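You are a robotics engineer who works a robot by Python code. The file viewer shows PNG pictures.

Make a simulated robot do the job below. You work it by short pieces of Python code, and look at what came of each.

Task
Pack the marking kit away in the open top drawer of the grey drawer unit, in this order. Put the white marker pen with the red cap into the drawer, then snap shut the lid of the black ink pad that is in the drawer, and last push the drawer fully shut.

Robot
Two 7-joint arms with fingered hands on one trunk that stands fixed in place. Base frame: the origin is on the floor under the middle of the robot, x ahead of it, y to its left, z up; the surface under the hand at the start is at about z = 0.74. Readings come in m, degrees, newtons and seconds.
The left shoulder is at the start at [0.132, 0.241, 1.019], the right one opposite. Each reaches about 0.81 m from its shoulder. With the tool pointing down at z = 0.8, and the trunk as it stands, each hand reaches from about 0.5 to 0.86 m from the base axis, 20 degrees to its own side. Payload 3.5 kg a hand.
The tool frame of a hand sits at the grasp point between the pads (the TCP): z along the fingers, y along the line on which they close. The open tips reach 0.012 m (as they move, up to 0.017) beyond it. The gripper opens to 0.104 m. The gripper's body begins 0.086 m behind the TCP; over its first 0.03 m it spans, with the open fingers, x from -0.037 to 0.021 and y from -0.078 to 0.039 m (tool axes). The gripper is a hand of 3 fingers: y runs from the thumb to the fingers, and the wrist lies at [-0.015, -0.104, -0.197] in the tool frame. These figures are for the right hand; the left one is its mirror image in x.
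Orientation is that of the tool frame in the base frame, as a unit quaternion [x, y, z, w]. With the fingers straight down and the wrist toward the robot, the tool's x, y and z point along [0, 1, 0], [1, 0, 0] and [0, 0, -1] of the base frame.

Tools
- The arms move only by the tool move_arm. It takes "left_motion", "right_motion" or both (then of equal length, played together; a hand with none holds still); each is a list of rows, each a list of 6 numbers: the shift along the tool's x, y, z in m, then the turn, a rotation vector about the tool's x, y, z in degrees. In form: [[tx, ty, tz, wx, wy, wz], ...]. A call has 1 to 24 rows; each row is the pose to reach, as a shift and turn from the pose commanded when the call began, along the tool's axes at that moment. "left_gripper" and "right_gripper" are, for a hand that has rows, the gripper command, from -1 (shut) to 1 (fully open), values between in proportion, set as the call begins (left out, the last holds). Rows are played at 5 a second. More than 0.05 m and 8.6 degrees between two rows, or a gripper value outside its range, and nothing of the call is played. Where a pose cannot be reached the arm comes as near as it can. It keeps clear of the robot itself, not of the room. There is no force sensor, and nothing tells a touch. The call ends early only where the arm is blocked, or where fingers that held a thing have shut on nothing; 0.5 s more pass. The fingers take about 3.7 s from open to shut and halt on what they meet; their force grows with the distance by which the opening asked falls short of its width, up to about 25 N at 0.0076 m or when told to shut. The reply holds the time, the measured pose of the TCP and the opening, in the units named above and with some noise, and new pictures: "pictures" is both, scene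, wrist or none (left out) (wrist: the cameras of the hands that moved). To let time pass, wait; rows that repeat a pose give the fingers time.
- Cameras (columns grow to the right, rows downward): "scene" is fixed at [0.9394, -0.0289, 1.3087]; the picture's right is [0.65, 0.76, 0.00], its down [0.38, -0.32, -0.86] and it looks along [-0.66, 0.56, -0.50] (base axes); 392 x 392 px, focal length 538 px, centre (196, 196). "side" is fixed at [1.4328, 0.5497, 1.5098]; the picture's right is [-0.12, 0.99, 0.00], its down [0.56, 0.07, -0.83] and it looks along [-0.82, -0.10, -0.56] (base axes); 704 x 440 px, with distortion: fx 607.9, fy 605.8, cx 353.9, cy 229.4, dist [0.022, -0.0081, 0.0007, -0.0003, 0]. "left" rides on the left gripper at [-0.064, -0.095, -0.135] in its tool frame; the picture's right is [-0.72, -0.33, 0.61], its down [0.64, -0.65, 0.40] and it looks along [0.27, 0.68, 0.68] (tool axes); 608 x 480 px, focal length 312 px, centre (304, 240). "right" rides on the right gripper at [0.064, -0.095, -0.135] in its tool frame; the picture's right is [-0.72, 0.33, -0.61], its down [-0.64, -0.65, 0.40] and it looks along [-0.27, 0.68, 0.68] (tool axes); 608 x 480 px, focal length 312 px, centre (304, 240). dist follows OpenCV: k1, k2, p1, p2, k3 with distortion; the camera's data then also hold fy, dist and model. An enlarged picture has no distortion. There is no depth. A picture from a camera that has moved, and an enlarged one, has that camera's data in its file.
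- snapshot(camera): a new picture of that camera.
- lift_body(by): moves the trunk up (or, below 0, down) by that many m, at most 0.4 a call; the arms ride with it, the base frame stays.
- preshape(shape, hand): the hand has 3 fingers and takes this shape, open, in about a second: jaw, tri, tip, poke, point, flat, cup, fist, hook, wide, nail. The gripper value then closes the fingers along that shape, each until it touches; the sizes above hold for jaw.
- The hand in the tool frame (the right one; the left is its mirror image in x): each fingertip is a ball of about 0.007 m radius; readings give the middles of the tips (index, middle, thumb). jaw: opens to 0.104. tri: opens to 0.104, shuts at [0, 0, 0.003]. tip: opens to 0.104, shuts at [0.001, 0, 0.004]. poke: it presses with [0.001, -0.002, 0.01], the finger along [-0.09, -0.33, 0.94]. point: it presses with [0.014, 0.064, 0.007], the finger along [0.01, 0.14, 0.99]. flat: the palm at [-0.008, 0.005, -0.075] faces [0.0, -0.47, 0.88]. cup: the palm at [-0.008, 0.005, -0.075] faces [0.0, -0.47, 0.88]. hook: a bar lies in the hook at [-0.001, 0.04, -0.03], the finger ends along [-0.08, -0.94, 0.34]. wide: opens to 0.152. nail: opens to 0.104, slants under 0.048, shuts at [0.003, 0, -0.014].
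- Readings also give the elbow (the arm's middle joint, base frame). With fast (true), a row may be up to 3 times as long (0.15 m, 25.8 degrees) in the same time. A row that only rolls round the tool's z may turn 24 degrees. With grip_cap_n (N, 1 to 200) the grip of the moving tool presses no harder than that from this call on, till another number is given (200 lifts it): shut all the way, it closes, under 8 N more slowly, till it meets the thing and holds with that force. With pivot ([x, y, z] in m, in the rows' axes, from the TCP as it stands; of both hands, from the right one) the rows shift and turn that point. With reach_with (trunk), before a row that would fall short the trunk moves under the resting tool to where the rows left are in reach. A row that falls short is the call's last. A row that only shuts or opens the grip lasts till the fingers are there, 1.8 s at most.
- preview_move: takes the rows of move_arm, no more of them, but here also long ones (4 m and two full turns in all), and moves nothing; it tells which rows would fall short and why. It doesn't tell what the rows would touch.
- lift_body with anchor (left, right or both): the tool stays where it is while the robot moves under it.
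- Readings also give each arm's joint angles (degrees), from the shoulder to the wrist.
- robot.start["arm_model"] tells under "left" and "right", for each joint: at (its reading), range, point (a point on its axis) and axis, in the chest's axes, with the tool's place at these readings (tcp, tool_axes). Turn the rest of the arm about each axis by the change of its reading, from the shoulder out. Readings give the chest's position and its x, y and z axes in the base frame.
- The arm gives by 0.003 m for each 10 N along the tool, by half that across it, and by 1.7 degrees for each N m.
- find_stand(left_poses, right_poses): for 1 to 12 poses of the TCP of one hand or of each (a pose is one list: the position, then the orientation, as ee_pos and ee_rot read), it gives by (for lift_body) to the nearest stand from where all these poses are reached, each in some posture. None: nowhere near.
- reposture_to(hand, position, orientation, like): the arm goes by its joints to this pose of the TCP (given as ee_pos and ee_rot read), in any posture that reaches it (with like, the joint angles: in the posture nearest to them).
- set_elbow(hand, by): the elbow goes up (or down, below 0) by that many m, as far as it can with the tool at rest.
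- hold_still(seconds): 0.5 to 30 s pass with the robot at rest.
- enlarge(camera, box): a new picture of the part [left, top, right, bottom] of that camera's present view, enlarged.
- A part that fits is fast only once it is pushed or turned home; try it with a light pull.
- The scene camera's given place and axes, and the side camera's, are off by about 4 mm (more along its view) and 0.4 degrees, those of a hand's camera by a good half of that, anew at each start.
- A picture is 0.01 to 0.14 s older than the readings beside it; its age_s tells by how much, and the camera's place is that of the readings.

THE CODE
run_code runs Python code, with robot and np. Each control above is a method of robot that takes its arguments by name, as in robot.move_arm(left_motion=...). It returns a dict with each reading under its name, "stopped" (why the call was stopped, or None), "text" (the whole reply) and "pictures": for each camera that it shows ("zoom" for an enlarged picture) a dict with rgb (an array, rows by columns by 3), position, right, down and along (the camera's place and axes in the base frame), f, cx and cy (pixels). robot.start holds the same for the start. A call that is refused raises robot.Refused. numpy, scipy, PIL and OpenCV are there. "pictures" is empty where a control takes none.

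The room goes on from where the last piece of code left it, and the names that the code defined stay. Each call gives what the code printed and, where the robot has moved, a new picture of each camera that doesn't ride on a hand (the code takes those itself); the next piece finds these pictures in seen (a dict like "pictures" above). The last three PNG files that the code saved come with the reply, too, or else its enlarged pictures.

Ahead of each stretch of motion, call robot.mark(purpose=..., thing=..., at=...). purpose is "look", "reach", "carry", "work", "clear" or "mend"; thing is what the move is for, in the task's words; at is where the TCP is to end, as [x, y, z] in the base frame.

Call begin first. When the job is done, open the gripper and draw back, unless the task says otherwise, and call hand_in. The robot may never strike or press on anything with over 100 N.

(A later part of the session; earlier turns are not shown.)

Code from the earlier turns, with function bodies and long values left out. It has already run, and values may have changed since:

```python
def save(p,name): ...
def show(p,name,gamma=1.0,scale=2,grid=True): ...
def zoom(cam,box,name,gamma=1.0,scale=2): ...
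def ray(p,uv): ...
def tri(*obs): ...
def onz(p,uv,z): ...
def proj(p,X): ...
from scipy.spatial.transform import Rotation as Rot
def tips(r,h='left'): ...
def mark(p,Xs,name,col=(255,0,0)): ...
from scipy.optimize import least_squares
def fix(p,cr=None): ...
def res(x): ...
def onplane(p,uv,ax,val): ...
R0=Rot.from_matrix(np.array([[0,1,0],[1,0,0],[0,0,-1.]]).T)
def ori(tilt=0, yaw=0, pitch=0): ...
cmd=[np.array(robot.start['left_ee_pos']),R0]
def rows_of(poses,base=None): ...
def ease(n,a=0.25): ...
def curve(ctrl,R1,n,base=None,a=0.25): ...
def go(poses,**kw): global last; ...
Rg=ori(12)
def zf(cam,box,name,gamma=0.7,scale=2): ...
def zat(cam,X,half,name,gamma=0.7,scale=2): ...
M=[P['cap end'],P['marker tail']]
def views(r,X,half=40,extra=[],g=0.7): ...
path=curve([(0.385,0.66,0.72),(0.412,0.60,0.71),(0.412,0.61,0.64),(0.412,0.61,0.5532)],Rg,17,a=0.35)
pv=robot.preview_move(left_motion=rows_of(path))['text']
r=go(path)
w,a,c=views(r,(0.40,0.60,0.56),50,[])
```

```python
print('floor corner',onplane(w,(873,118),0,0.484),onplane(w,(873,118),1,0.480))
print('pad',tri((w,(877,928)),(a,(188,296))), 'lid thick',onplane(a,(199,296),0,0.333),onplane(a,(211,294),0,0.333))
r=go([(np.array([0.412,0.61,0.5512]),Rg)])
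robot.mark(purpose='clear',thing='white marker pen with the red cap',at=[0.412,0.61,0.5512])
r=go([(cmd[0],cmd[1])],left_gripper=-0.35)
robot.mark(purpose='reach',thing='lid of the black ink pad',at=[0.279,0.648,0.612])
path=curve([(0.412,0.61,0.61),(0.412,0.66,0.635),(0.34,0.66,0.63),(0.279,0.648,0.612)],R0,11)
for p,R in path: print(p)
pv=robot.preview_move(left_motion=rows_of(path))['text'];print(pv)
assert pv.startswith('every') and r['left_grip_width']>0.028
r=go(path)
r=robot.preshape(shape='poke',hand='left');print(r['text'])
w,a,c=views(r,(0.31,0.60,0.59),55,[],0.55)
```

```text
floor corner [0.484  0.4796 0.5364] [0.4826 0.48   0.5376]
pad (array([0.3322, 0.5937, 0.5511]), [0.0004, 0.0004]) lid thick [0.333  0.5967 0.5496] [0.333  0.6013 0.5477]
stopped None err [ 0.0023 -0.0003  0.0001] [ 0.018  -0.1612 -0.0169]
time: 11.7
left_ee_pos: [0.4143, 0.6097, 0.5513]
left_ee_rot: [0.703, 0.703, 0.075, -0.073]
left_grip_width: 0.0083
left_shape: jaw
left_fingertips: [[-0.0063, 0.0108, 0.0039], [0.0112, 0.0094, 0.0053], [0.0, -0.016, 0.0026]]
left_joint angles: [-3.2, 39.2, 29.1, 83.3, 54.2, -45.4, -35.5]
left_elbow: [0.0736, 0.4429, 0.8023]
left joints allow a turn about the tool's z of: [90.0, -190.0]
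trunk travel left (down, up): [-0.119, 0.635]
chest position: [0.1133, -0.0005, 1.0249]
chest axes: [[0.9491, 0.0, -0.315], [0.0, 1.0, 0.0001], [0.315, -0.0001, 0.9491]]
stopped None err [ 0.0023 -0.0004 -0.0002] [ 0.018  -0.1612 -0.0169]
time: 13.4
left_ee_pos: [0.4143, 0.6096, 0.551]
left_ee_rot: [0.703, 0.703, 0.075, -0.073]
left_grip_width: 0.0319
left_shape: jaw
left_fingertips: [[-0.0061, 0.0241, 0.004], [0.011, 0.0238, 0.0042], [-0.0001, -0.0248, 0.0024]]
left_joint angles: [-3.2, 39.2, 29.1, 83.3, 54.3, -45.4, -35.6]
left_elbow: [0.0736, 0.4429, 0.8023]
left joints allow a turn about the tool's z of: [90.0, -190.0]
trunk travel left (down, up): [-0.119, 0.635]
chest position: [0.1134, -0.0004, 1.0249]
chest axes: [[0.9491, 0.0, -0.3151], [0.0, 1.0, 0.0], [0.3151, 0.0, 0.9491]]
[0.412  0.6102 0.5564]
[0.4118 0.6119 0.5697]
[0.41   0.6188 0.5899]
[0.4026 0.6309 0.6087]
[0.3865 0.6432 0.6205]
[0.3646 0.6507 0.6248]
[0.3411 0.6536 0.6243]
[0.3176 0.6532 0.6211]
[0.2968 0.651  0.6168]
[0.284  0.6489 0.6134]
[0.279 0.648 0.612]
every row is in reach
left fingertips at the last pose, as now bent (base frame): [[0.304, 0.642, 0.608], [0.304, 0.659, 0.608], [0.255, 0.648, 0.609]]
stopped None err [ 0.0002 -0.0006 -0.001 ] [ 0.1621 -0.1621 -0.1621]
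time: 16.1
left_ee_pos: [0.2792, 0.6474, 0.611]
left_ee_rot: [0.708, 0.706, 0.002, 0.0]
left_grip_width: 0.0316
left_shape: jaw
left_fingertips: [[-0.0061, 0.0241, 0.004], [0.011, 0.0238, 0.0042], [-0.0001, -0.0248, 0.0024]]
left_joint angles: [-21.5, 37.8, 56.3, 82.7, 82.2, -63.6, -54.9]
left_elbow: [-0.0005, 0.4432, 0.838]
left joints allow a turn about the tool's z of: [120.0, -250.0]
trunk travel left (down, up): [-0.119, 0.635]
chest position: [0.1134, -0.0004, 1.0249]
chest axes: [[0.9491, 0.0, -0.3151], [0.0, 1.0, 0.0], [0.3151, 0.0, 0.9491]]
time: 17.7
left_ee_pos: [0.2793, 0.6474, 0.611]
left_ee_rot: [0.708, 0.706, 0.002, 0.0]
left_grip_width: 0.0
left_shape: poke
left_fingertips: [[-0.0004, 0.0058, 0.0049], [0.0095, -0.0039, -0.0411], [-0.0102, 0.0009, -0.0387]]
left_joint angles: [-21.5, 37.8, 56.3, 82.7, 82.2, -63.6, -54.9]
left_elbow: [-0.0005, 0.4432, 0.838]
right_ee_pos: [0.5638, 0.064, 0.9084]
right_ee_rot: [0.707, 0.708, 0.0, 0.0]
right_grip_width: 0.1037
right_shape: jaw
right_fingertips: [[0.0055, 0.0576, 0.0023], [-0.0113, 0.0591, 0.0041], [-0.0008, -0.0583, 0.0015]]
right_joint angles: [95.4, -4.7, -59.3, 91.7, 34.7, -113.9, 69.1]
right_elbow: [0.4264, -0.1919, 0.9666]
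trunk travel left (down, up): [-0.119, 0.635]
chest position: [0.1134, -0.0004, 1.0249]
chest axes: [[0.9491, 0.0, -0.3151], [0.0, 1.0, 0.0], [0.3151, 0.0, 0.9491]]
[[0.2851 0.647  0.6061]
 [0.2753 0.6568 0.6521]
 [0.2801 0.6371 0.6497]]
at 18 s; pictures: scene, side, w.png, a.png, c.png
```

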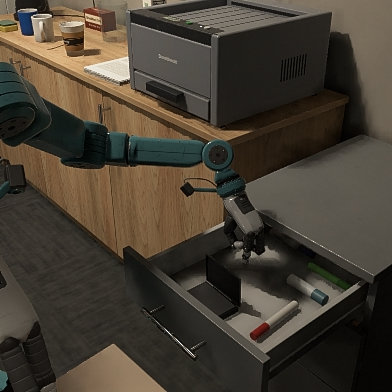

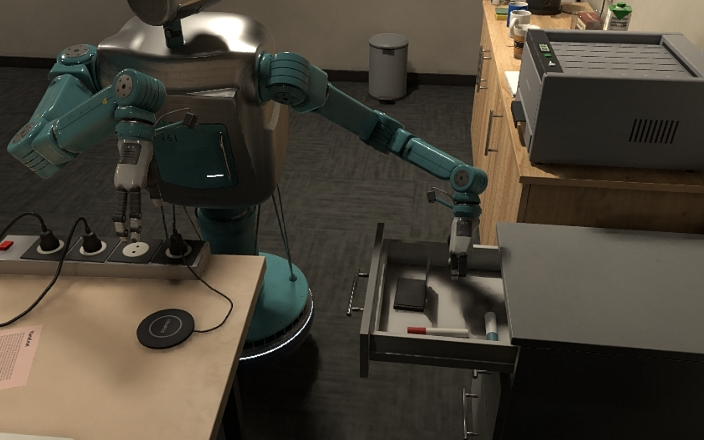

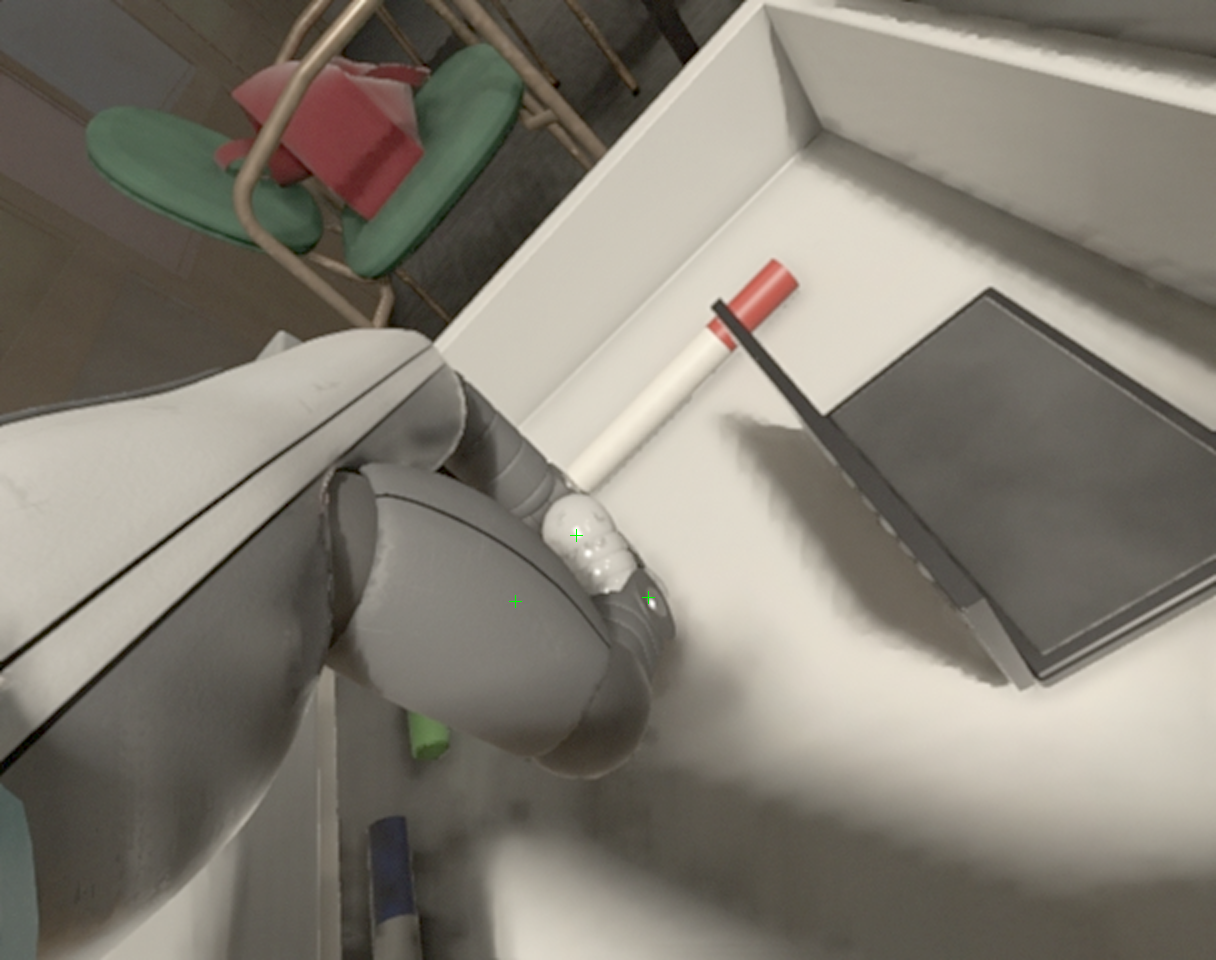

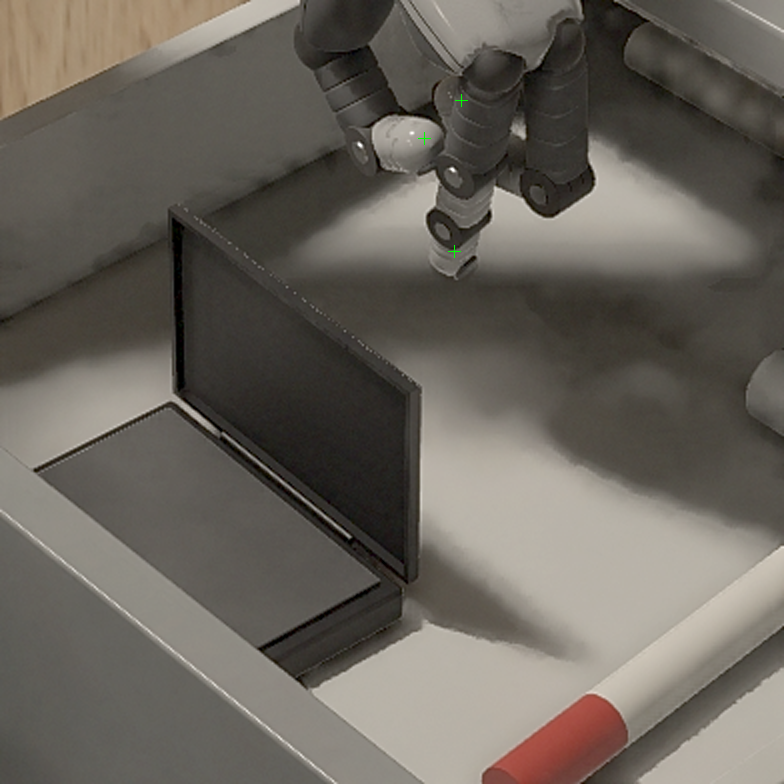

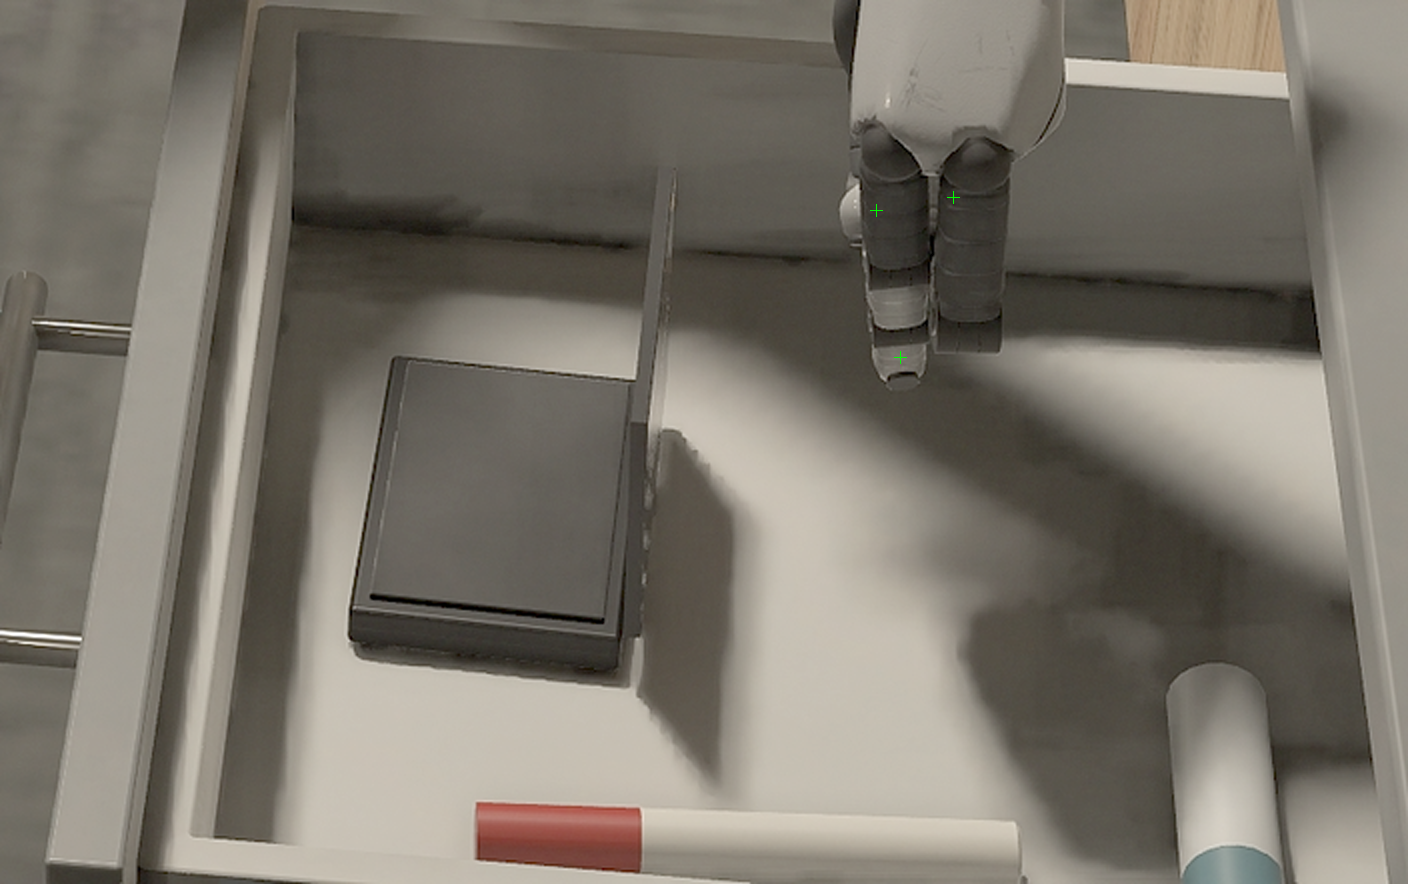

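```python
Q={
'lid top near outer':tri((w,(711,306)),(a,(420,388)),(c,(647,423))),
'lid top near inner':tri((w,(719,299)),(a,(411,393)),(c,(631,422))),
'lid top far outer':tri((w,(964,609)),(a,(178,204)),(c,(673,169))),
'lid top far inner':tri((w,(984,598)),(a,(168,209)),(c,(658,168))),
'lid bot near outer':tri((a,(418,578)),(c,(638,637))),
'lid bot far inner':tri((w,(1034,683)),(a,(174,393))),
'base front near top':tri((w,(990,289)),(c,(350,606))),
'base hinge near top':tri((a,(402,590)),(c,(620,635))),
'base hinge near bottom':tri((a,(401,617)),(c,(616,670))),
'felt front near':tri((w,(985,297)),(c,(371,594))),
'felt hinge far':tri((w,(1043,652)),(c,(630,382)),(a,(170,406))),
'felt hinge near':tri((c,(603,617)),(a,(380,579))),
'cap end':tri((w,(787,273)),(c,(476,833)),(a,(504,790))),
'inner corner':tri((w,(768,8)),(c,(192,835))),
}
for k,v in Q.items(): print(k,*v)
z=zat('scene',(0.30,0.58,0.565),30,'z1.png',0.45,2.5)
z=zat('side',(0.30,0.56,0.57),34,'z2.png',0.5,2)
z=zf('left',[400,230,608,394],'z3.png',0.8,2)
```

```text
lid top near outer [0.3394 0.5807 0.6218] [0.0004, 0.0007, 0.0004]
lid top near inner [0.3394 0.5772 0.6217] [0.0008, 0.0006, 0.0003]
lid top far outer [0.2296 0.5854 0.6215] [0.0004, 0.0006, 0.0002]
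lid top far inner [0.2293 0.5816 0.6213] [0.0005, 0.0005, 0.0002]
lid bot near outer [0.3387 0.5834 0.5491] [0.0001, 0.0001]
lid bot far inner [0.2291 0.5846 0.5494] [0.0007, 0.0007]
base front near top [0.3344 0.5082 0.5478] [0.0008, 0.0008]
base hinge near top [0.337  0.5785 0.547 ] [0.0005, 0.0005]
base hinge near bottom [0.3374 0.5784 0.536 ] [0.0002, 0.0002]
felt front near [0.3314 0.5129 0.5502] [0.0001, 0.0001]
felt hinge far [0.2339 0.5784 0.5503] [0.0001, 0.0002, 0.0003]
felt hinge near [0.3325 0.574  0.5498] [0.0002, 0.0002]
cap end [0.4132 0.5448 0.5457] [0.0001, 0.0004, 0.0004]
inner corner [0.4828 0.4783 0.6027] [0.0, 0.0]
at 18 s; pictures: z1.png, z2.png, z3.png
```

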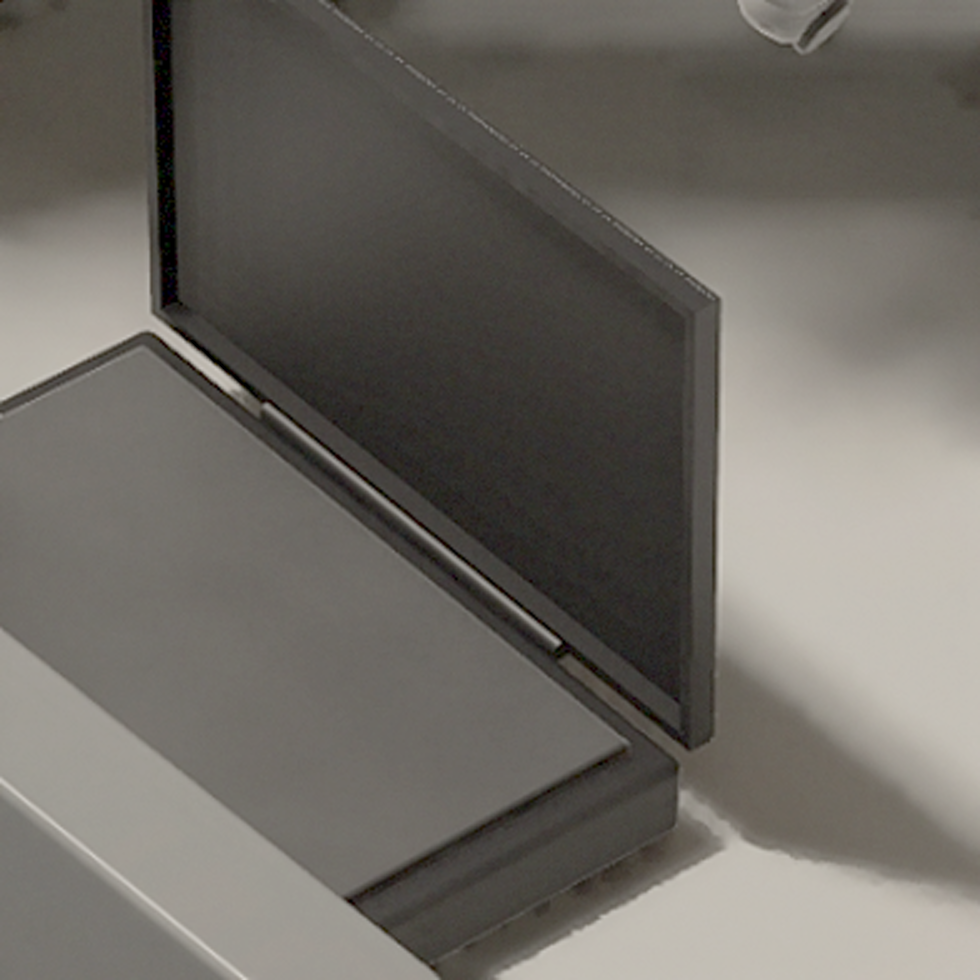

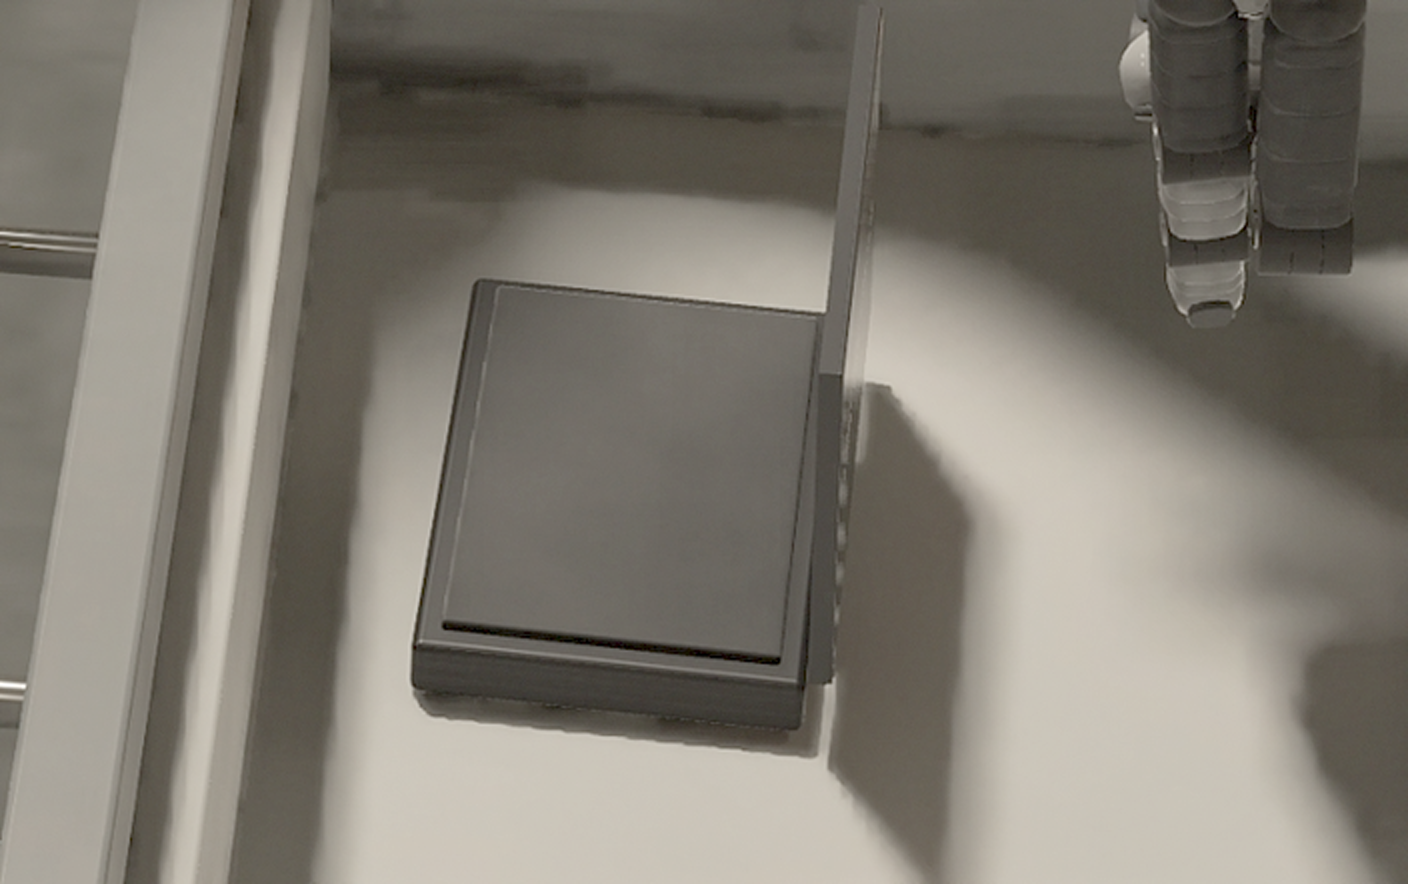

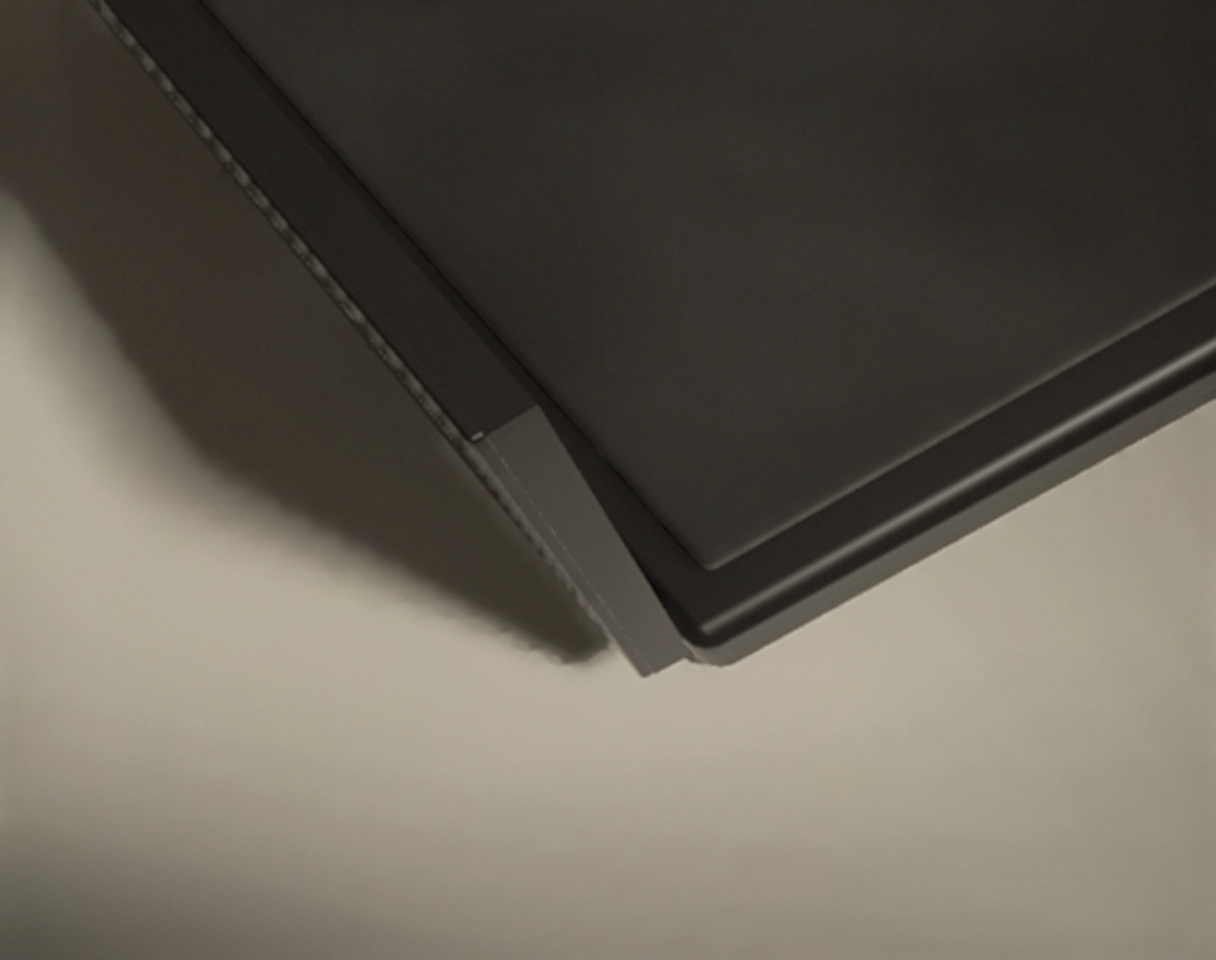

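```python
Hh=np.array([0.284,0.5815,0.549]);yawp=np.radians(-2.3)
ey=np.array([-np.sin(yawp),np.cos(yawp),0]);ez=np.array([0,0,1.])
ball=np.array([-0.0004,0.0058,0.0049])
def lidpt(th,s,n=0.0115):
    t=np.radians(th);return Hh+s*(-np.cos(t)*ey+np.sin(t)*ez)+n*(np.sin(t)*ey+np.cos(t)*ez)
def tcp_for(b,R): return np.array(b)-R.apply(ball)
p1=tcp_for(lidpt(88,0.065,0.014),R0)
path=[(cmd[0]+(p1-cmd[0])*f,R0) for f in (0.15,0.45,0.72,0.89,1.0)]
for th,s_ in ((84,0.0645),(78,0.064),(71,0.063),(63,0.062),(55,0.061)): path.append((tcp_for(lidpt(th,s_),R0),R0))
for p,R in path: print(p)
rest=[(tcp_for(lidpt(th,0.06),R0),R0) for th in (40,20,0,-6)]
pv=robot.preview_move(left_motion=rows_of(path+rest))['text'];print(pv)
assert pv.startswith('every')
robot.mark(purpose='work',thing='lid of the black ink pad',at=[float(v) for v in tcp_for(lidpt(0,0.06),R0)])
r=go(path)
w,a,c=views(r,(0.29,0.56,0.58),42,[Q['base front near top'][0],Q['base hinge near top'][0]],0.55)
```

```text
[0.279  0.6398 0.6131]
[0.2789 0.6235 0.6153]
[0.2788 0.6088 0.6173]
[0.2787 0.5996 0.6185]
[0.2787 0.5936 0.6193]
[0.2784 0.5866 0.6192]
[0.2781 0.5798 0.6189]
[0.2778 0.5723 0.6172]
[0.2775 0.564  0.6144]
[0.2772 0.5564 0.6105]
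every row is in reach
left fingertips at the last pose, as now bent (base frame): [[0.283, 0.52, 0.554], [0.273, 0.53, 0.601], [0.278, 0.51, 0.597]]
stopped None err [0.0008 0.0001 0.0007] [ 0.2431 -0.081  -0.1621]
time: 20.2
left_ee_pos: [0.278, 0.5565, 0.6112]
left_ee_rot: [0.708, 0.706, 0.002, -0.001]
left_grip_width: 0.0
left_shape: poke
left_fingertips: [[-0.0023, -0.0015, 0.0036], [0.0095, -0.0037, -0.0466], [-0.0058, -0.0025, -0.0402]]
left_joint angles: [-27.6, 26.3, 53.6, 106.2, 72.9, -60.4, -41.1]
left_elbow: [-0.0425, 0.3951, 0.828]
left joints allow a turn about the tool's z of: [170.0, -290.0]
trunk travel left (down, up): [-0.119, 0.635]
chest position: [0.1135, -0.0004, 1.0249]
chest axes: [[0.949, 0.0, -0.3151], [0.0, 1.0, -0.0001], [0.3151, 0.0001, 0.949]]
[[0.2765 0.5542 0.6076]
 [0.2743 0.5658 0.6578]
 [0.2754 0.5505 0.6514]]
at 20 s; pictures: scene, side, w.png, a.png, c.png
```

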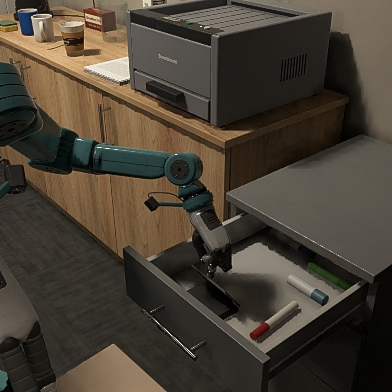

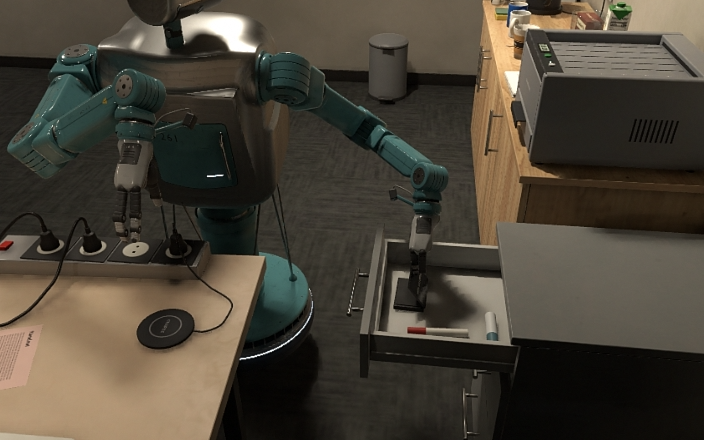

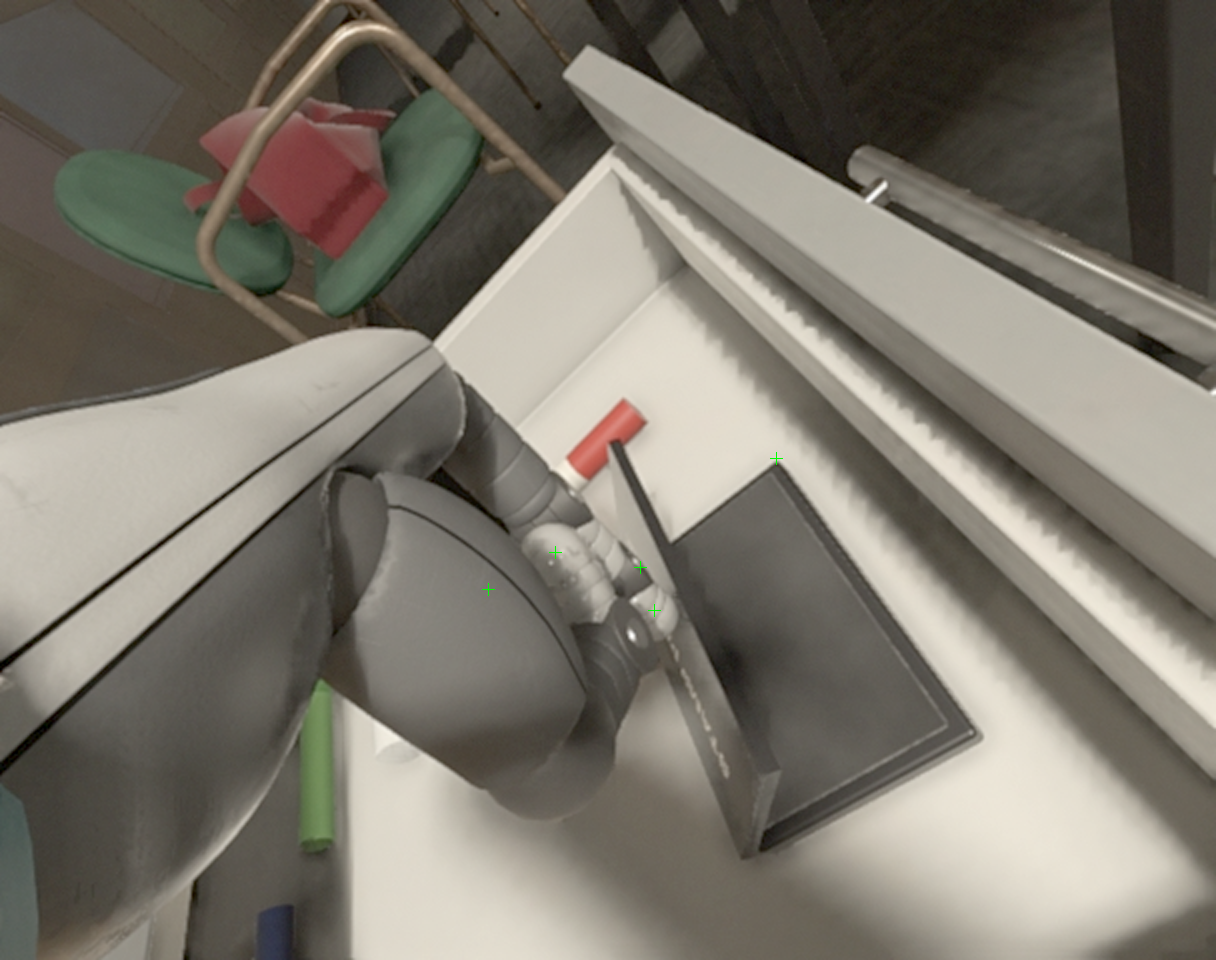

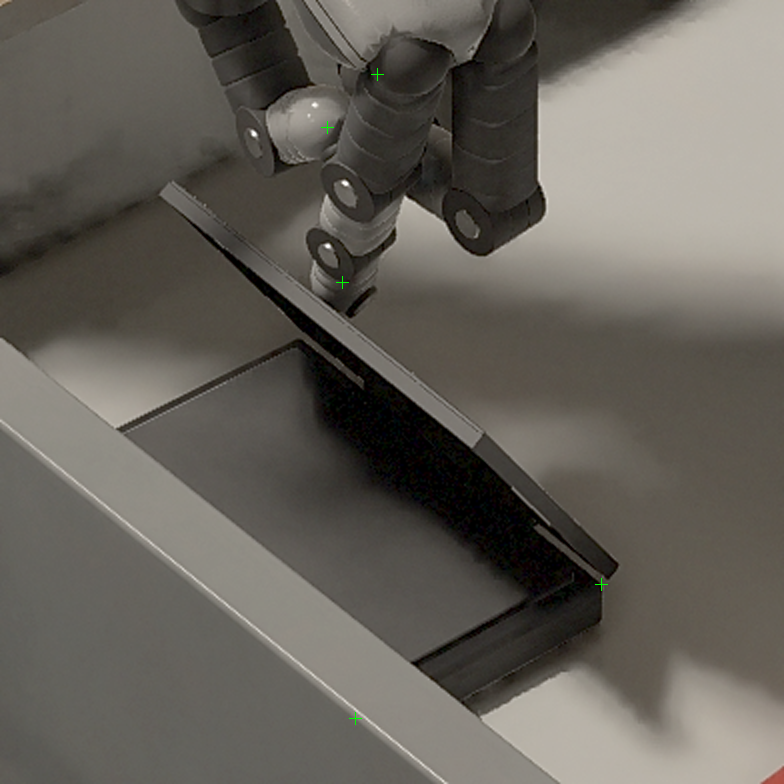

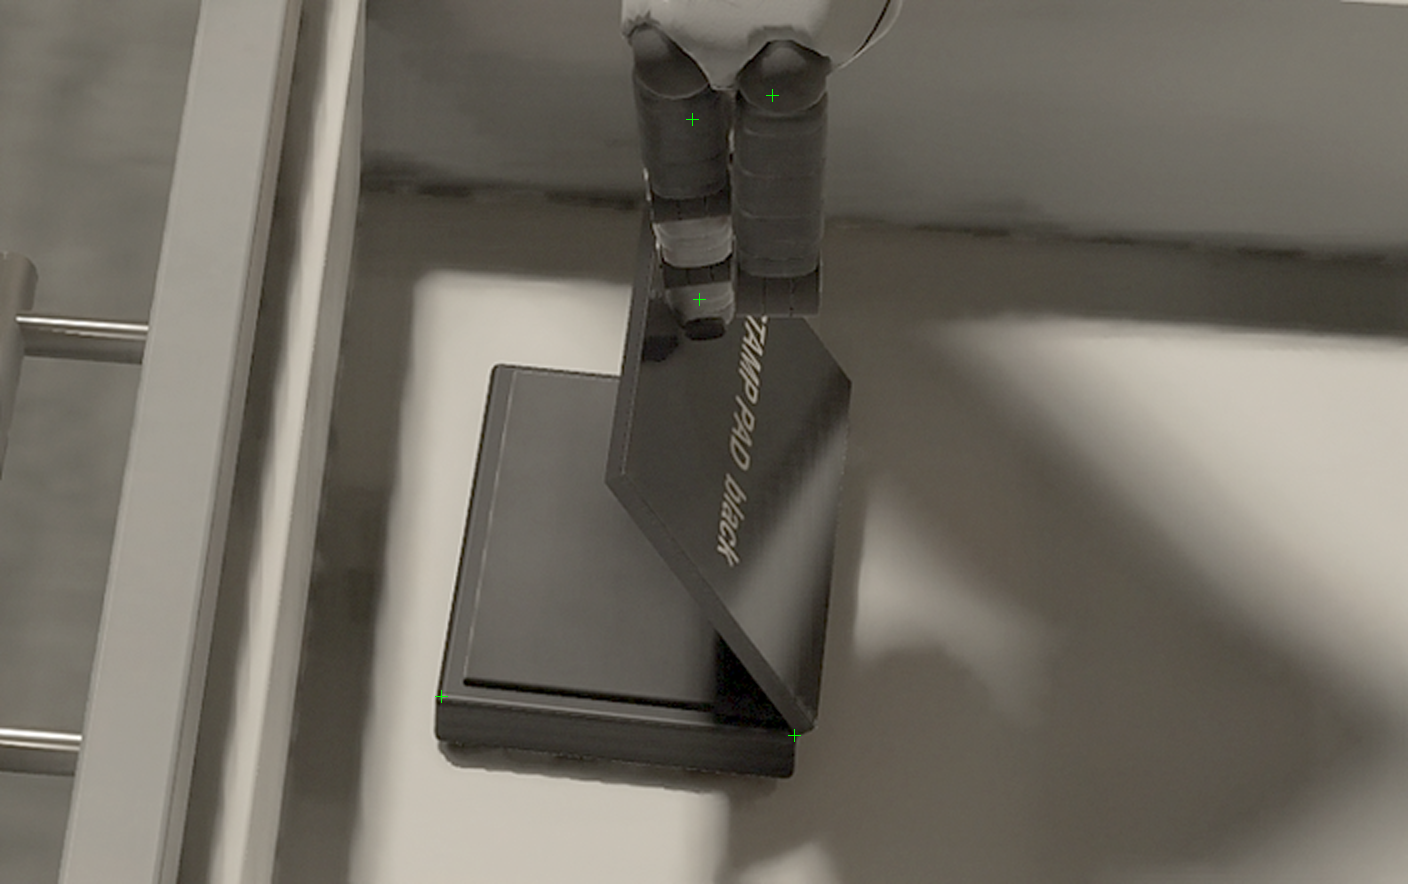

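```python
ball=np.array([-0.0023,-0.0015,0.0036])
ths=(50,42,33,24,16,9,4,0,-2.5,-4.5)
off=cmd[0]-tcp_for(lidpt(55,0.061),R0)
path=[(tcp_for(lidpt(th,0.061),R0)+off*max(0,1-(i+1)/6),R0) for i,th in enumerate(ths)]
for p,R in path: print(p)
r=go(path)
w,a,c=views(r,(0.30,0.55,0.555),30,[],0.5)
```

```text
[0.2782 0.5518 0.6078]
[0.2791 0.5449 0.6028]
[0.28   0.538  0.5961]
[0.281  0.5322 0.5884]
[0.2821 0.5281 0.5807]
[0.2832 0.5254 0.5735]
[0.2831 0.5238 0.5683]
[0.2831 0.5228 0.5641]
[0.283  0.5224 0.5614]
[0.283  0.5221 0.5593]
stopped None err [0.0012 0.001  0.0053] [ 0.3242 -0.4862 -0.3242]
time: 22.5
left_ee_pos: [0.2842, 0.5231, 0.5646]
left_ee_rot: [0.709, 0.705, 0.005, 0.001]
left_grip_width: 0.0
left_shape: poke
left_fingertips: [[-0.004, -0.0018, 0.0021], [0.0095, -0.0037, -0.0466], [-0.0058, -0.0025, -0.0402]]
left_joint angles: [-24.9, 21.6, 45.9, 105.4, 67.0, -54.5, -42.4]
left_elbow: [-0.0406, 0.3718, 0.8099]
left joints allow a turn about the tool's z of: [180.0, -50.0]
trunk travel left (down, up): [-0.119, 0.635]
chest position: [0.1131, -0.0008, 1.025]
chest axes: [[0.9492, 0.0002, -0.3147], [0.0, 1.0, 0.0005], [0.3147, -0.0005, 0.9492]]
[[0.2824 0.5191 0.5625]
 [0.2802 0.5324 0.6112]
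 [0.2813 0.5171 0.6047]]
at 22 s; pictures: scene, side, w.png, a.png, c.png
```

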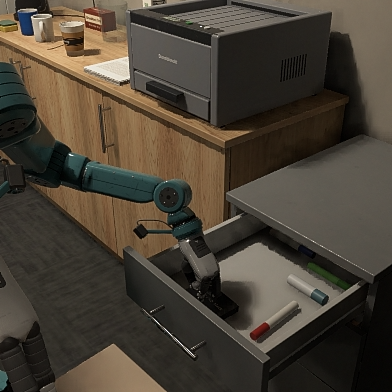

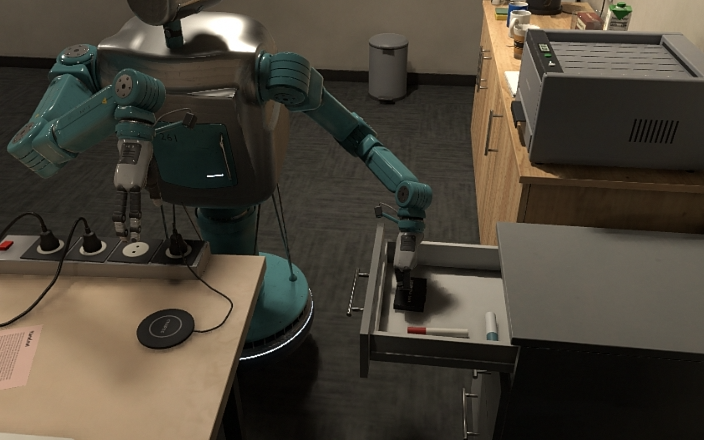

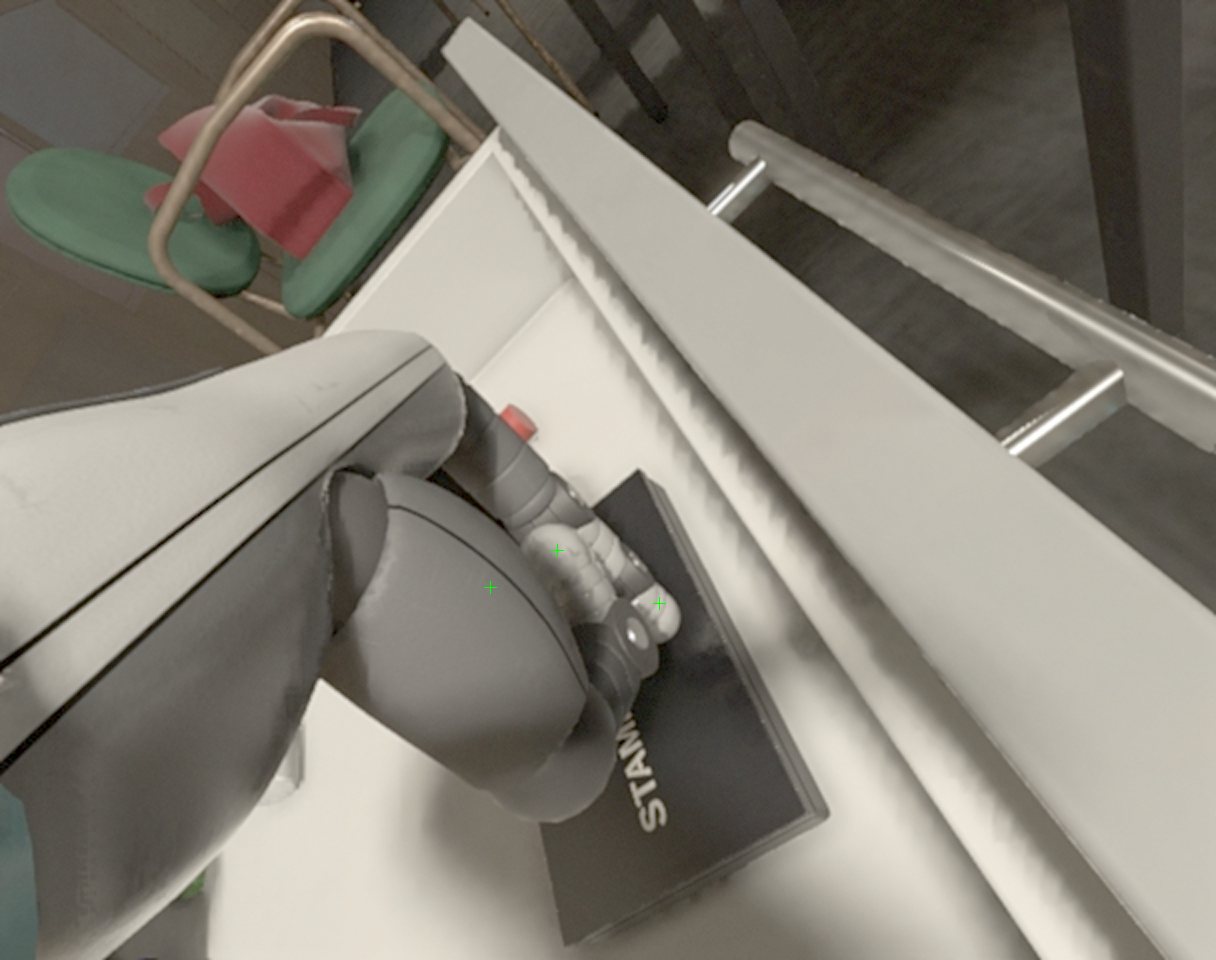

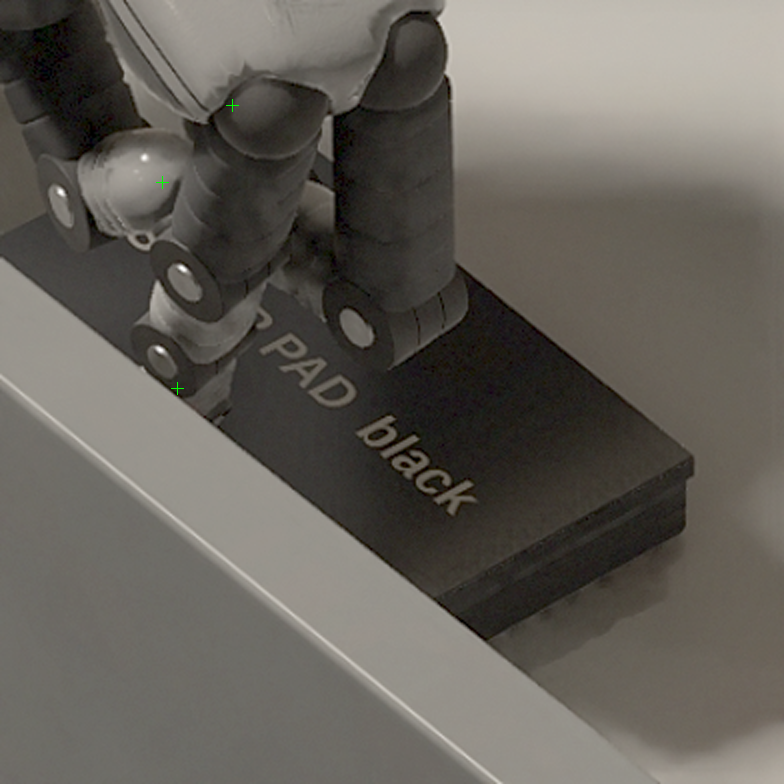

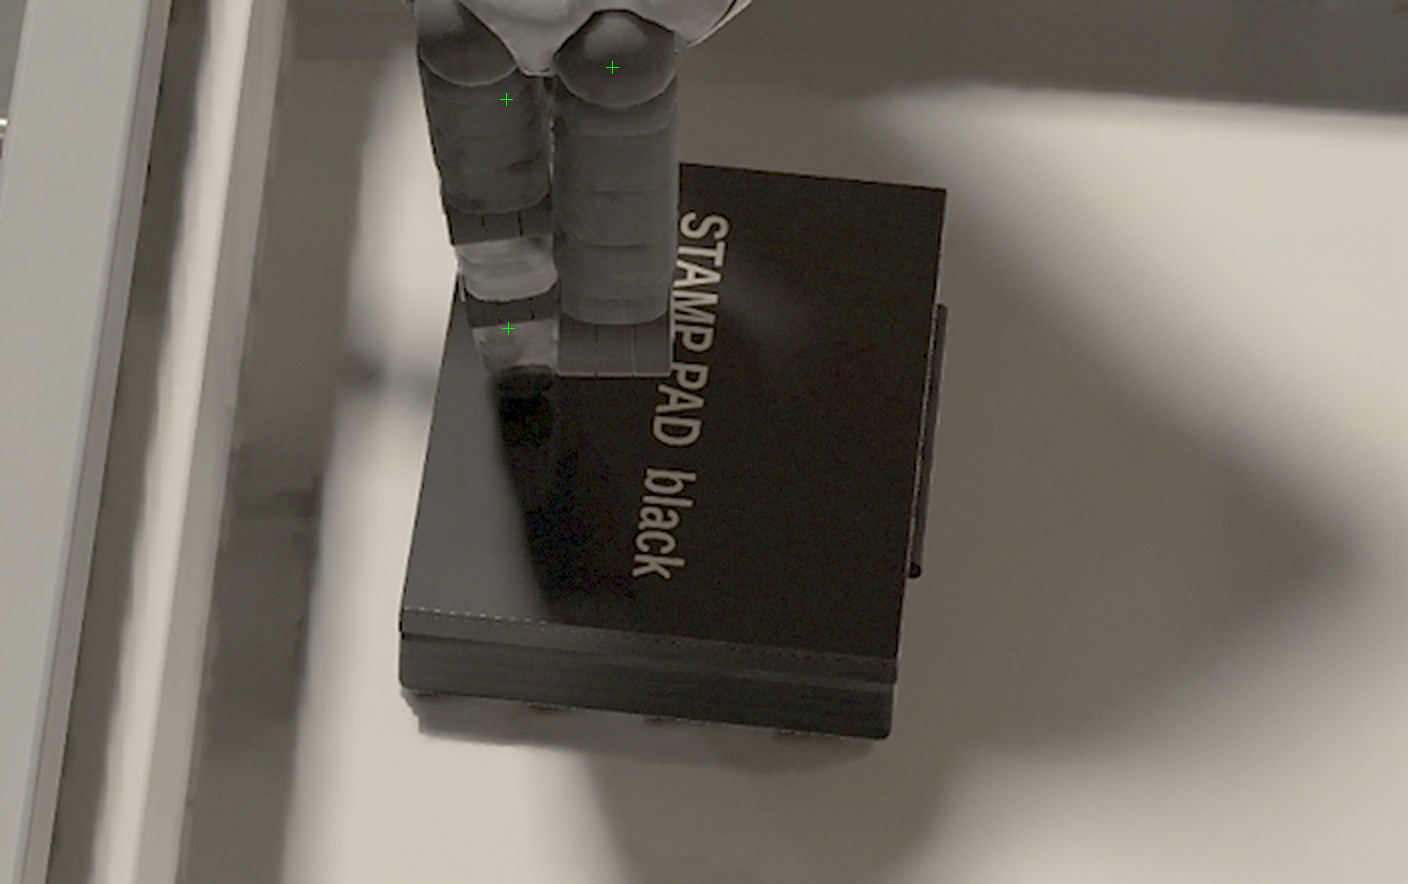

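```python
s1=zat('side',(0.336,0.544,0.546),13,'z1.png',0.45,2)
s2=zf('left',[330,340,444,430],'z2.png',0.55,2)
am=robot.start['arm_model']['left']
ch_p=np.array(robot.start['chest position']);ch_R=np.array(robot.start['chest axes']).T
def fk(q):
    Rm=np.eye(3);t=np.zeros(3);pts=[]
    for i in range(7):
        pnt=np.array(am['point'][i]);ax=np.array(am['axis'][i]);ax=ax/np.linalg.norm(ax)
        pts.append(ch_p+ch_R@(Rm@pnt+t))
        Ri=Rot.from_rotvec(ax*np.radians(q[i]-am['at'][i])).as_matrix()
        t=t+Rm@(pnt-Ri@pnt);Rm=Rm@Ri
    return ch_p+ch_R@(Rm@np.array(am['tcp'])+t),Rot.from_matrix(ch_R@Rm@np.array(am['tool_axes']).T),np.array(pts)
lo,hi=np.array(am['range']).T
def ik(p,R,q0):
    def f(q):
        a,b,_=fk(q);return np.r_[(a-p)*1000,(b*R.inv()).as_rotvec()*300,(q-q0)*0.02]
    s=least_squares(f,np.clip(q0,lo+1.1,hi-1.1),bounds=(lo+1,hi-1),max_nfev=30);return s.x,np.linalg.norm(s.fun[:6])
qn=np.array(last['left_joint angles']);print(fk(qn)[0])
for name,R,x in (('t35',ori(35),0.32),('t45',ori(45),0.34),('t45 y30',ori(45,30),0.34),('t35 y45',ori(35,45),0.34),('t40 y90',ori(40,90),0.34),('t60',ori(60),0.36)):
    print(name,'finger',R.apply([0.09,-0.33,0.94]),'cam',R.apply([-0.064,-0.095,-0.135]))
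    q=qn.copy()
    for y in (0.42,0.5,0.6,0.75):
        q,e=ik(np.array([x,y,0.61]),R,q);print('  ',y,q.round(0),round(e,2),'elbow',fk(q)[2][3].round(3),'wrist',fk(q)[2][5].round(3))
    print(robot.preview_move(left_motion=rows_of([((0.29,0.52,0.66),R0),((x,0.42,0.66),R),((x,0.42,0.61),R),((x,0.75,0.61),R)]))['text'])
```

```text
[0.2848 0.523  0.562 ]
t35 finger [-0.33    0.6129 -0.7184] cam [-0.095  -0.1299  0.0739]
   0.42 [-16. -20.  32. 138.   2. -50. -48.] 0.02 elbow [-0.009  0.154  0.765] wrist [0.216 0.319 0.78 ]
   0.5 [-13.  -5.  41. 130.  15. -53. -46.] 0.0 elbow [-0.008  0.234  0.75 ] wrist [0.216 0.399 0.78 ]
   0.6 [-12.  11.  49. 115.  30. -51. -49.] 0.0 elbow [0.002 0.32  0.757] wrist [0.216 0.499 0.78 ]
   0.75 [ -5.  33.  55.  80.  52. -45. -68.] 0.01 elbow [0.052 0.423 0.79 ] wrist [0.216 0.649 0.78 ]
left hand would fall short: row 2 (row 2: joint 4 at its end (1 is at the shoulder); short by 0.03 m and 10.0 degrees; another posture of the arm reaches the last pose; with reach_with the robot looks for a place from which the rows are in reach)
left fingertips at the last pose, as now bent (base frame): [[0.319, 0.749, 0.607], [0.317, 0.73, 0.654], [0.318, 0.722, 0.64]]
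t45 finger [-0.33    0.7283 -0.601 ] cam [-0.095  -0.1407  0.0502]
   0.42 [-14. -22.  26. 133. -16. -40. -44.] 0.02 elbow [0.001 0.139 0.765] wrist [0.236 0.291 0.76 ]
   0.5 [-12.  -7.  34. 128.  -2. -44. -42.] 0.0 elbow [-0.     0.221  0.747] wrist [0.236 0.371 0.76 ]
   0.6 [-12.  10.  42. 115.  13. -42. -42.] 0.0 elbow [0.005 0.313 0.754] wrist [0.236 0.471 0.76 ]
   0.75 [-11.  35.  44.  83.  38. -30. -51.] 0.01 elbow [0.035 0.431 0.804] wrist [0.236 0.621 0.76 ]
left hand would fall short: row 2 (row 2: joint 4 at its end (1 is at the shoulder); short by 0.029 m and 12.0 degrees; another posture of the arm reaches the last pose; with reach_with the robot looks for a place from which the rows are in reach)
left fingertips at the last pose, as now bent (base frame): [[0.339, 0.749, 0.607], [0.337, 0.723, 0.65], [0.338, 0.717, 0.635]]
t45 y30 finger [-0.3308  0.6031 -0.7262] cam [-0.0503 -0.1682  0.0227]
   0.42 [-17. -22.  17. 126. -65. -34.  24.] 0.06 elbow [-0.007  0.135  0.771] wrist [0.242 0.253 0.722]
   0.5 [-15.  -7.  24. 123. -48. -37.  21.] 0.01 elbow [-0.011  0.217  0.753] wrist [0.242 0.333 0.722]
   0.6 [-14.  10.  32. 113. -32. -36.  22.] 0.0 elbow [-0.005  0.307  0.757] wrist [0.242 0.433 0.722]
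   0.75 [-11.  32.  37.  85. -19. -23.  26.] 0.01 elbow [0.03  0.414 0.792] wrist [0.242 0.583 0.722]
every row is in reach
left fingertips at the last pose, as now bent (base frame): [[0.341, 0.749, 0.606], [0.333, 0.721, 0.647], [0.341, 0.716, 0.634]]
t35 y45 finger [-0.297   0.4001 -0.8673] cam [-0.0219 -0.1695  0.0461]
   0.42 [-14. -22.  17. 127. -61. -42.  34.] 0.05 elbow [0.004 0.135 0.765] wrist [0.256 0.255 0.735]
   0.5 [-12.  -8.  26. 124. -44. -45.  31.] 0.01 elbow [0.004 0.212 0.745] wrist [0.256 0.335 0.735]
   0.6 [-10.   8.  34. 114. -28. -44.  30.] 0.0 elbow [0.011 0.3   0.747] wrist [0.256 0.435 0.735]
   0.75 [ -8.  31.  40.  86. -11. -32.  31.] 0.01 elbow [0.043 0.41  0.784] wrist [0.256 0.585 0.735]
every row is in reach
left fingertips at the last pose, as now bent (base frame): [[0.342, 0.748, 0.606], [0.332, 0.726, 0.651], [0.343, 0.721, 0.64]]
t40 y90 finger [-0.09    0.3514 -0.9322] cam [ 0.064  -0.1596  0.0424]
   0.42 [ -3.  -8.   1. 111. -84. -86.  91.] 0.05 elbow [0.048 0.2   0.73 ] wrist [0.325 0.213 0.694]
   0.5 [ -3.  -0.  10. 110. -73. -80.  89.] 0.0 elbow [0.051 0.245 0.727] wrist [0.325 0.293 0.694]
   0.6 [ -0.  10.  21. 103. -61. -73.  88.] 0.0 elbow [0.063 0.303 0.73 ] wrist [0.325 0.393 0.694]
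   0.75 [  6.  27.  30.  79. -50. -57.  91.] 0.0 elbow [0.1   0.388 0.756] wrist [0.325 0.543 0.694]
every row is in reach
left fingertips at the last pose, as now bent (base frame): [[0.344, 0.75, 0.607], [0.332, 0.717, 0.644], [0.347, 0.721, 0.64]]
t60 finger [-0.33    0.8591 -0.3921] cam [-0.095  -0.1489  0.0121]
   0.42 [-13. -22.  18. 124. -52. -30. -22.] 0.05 elbow [0.007 0.135 0.763] wrist [0.256 0.257 0.722]
   0.5 [-12.  -6.  24. 121. -36. -35. -22.] 0.01 elbow [0.002 0.221 0.746] wrist [0.256 0.337 0.722]
   0.6 [-12.  11.  31. 111. -21. -33. -20.] 0.0 elbow [0.007 0.313 0.753] wrist [0.256 0.437 0.722]
   0.75 [-10.  35.  34.  83.  -6. -20. -16.] 0.01 elbow [0.04  0.425 0.797] wrist [0.256 0.587 0.722]
every row is in reach
left fingertips at the last pose, as now bent (base frame): [[0.359, 0.75, 0.606], [0.357, 0.714, 0.641], [0.358, 0.712, 0.625]]
at 22 s; pictures: scene, side, z1.png, z2.png
```

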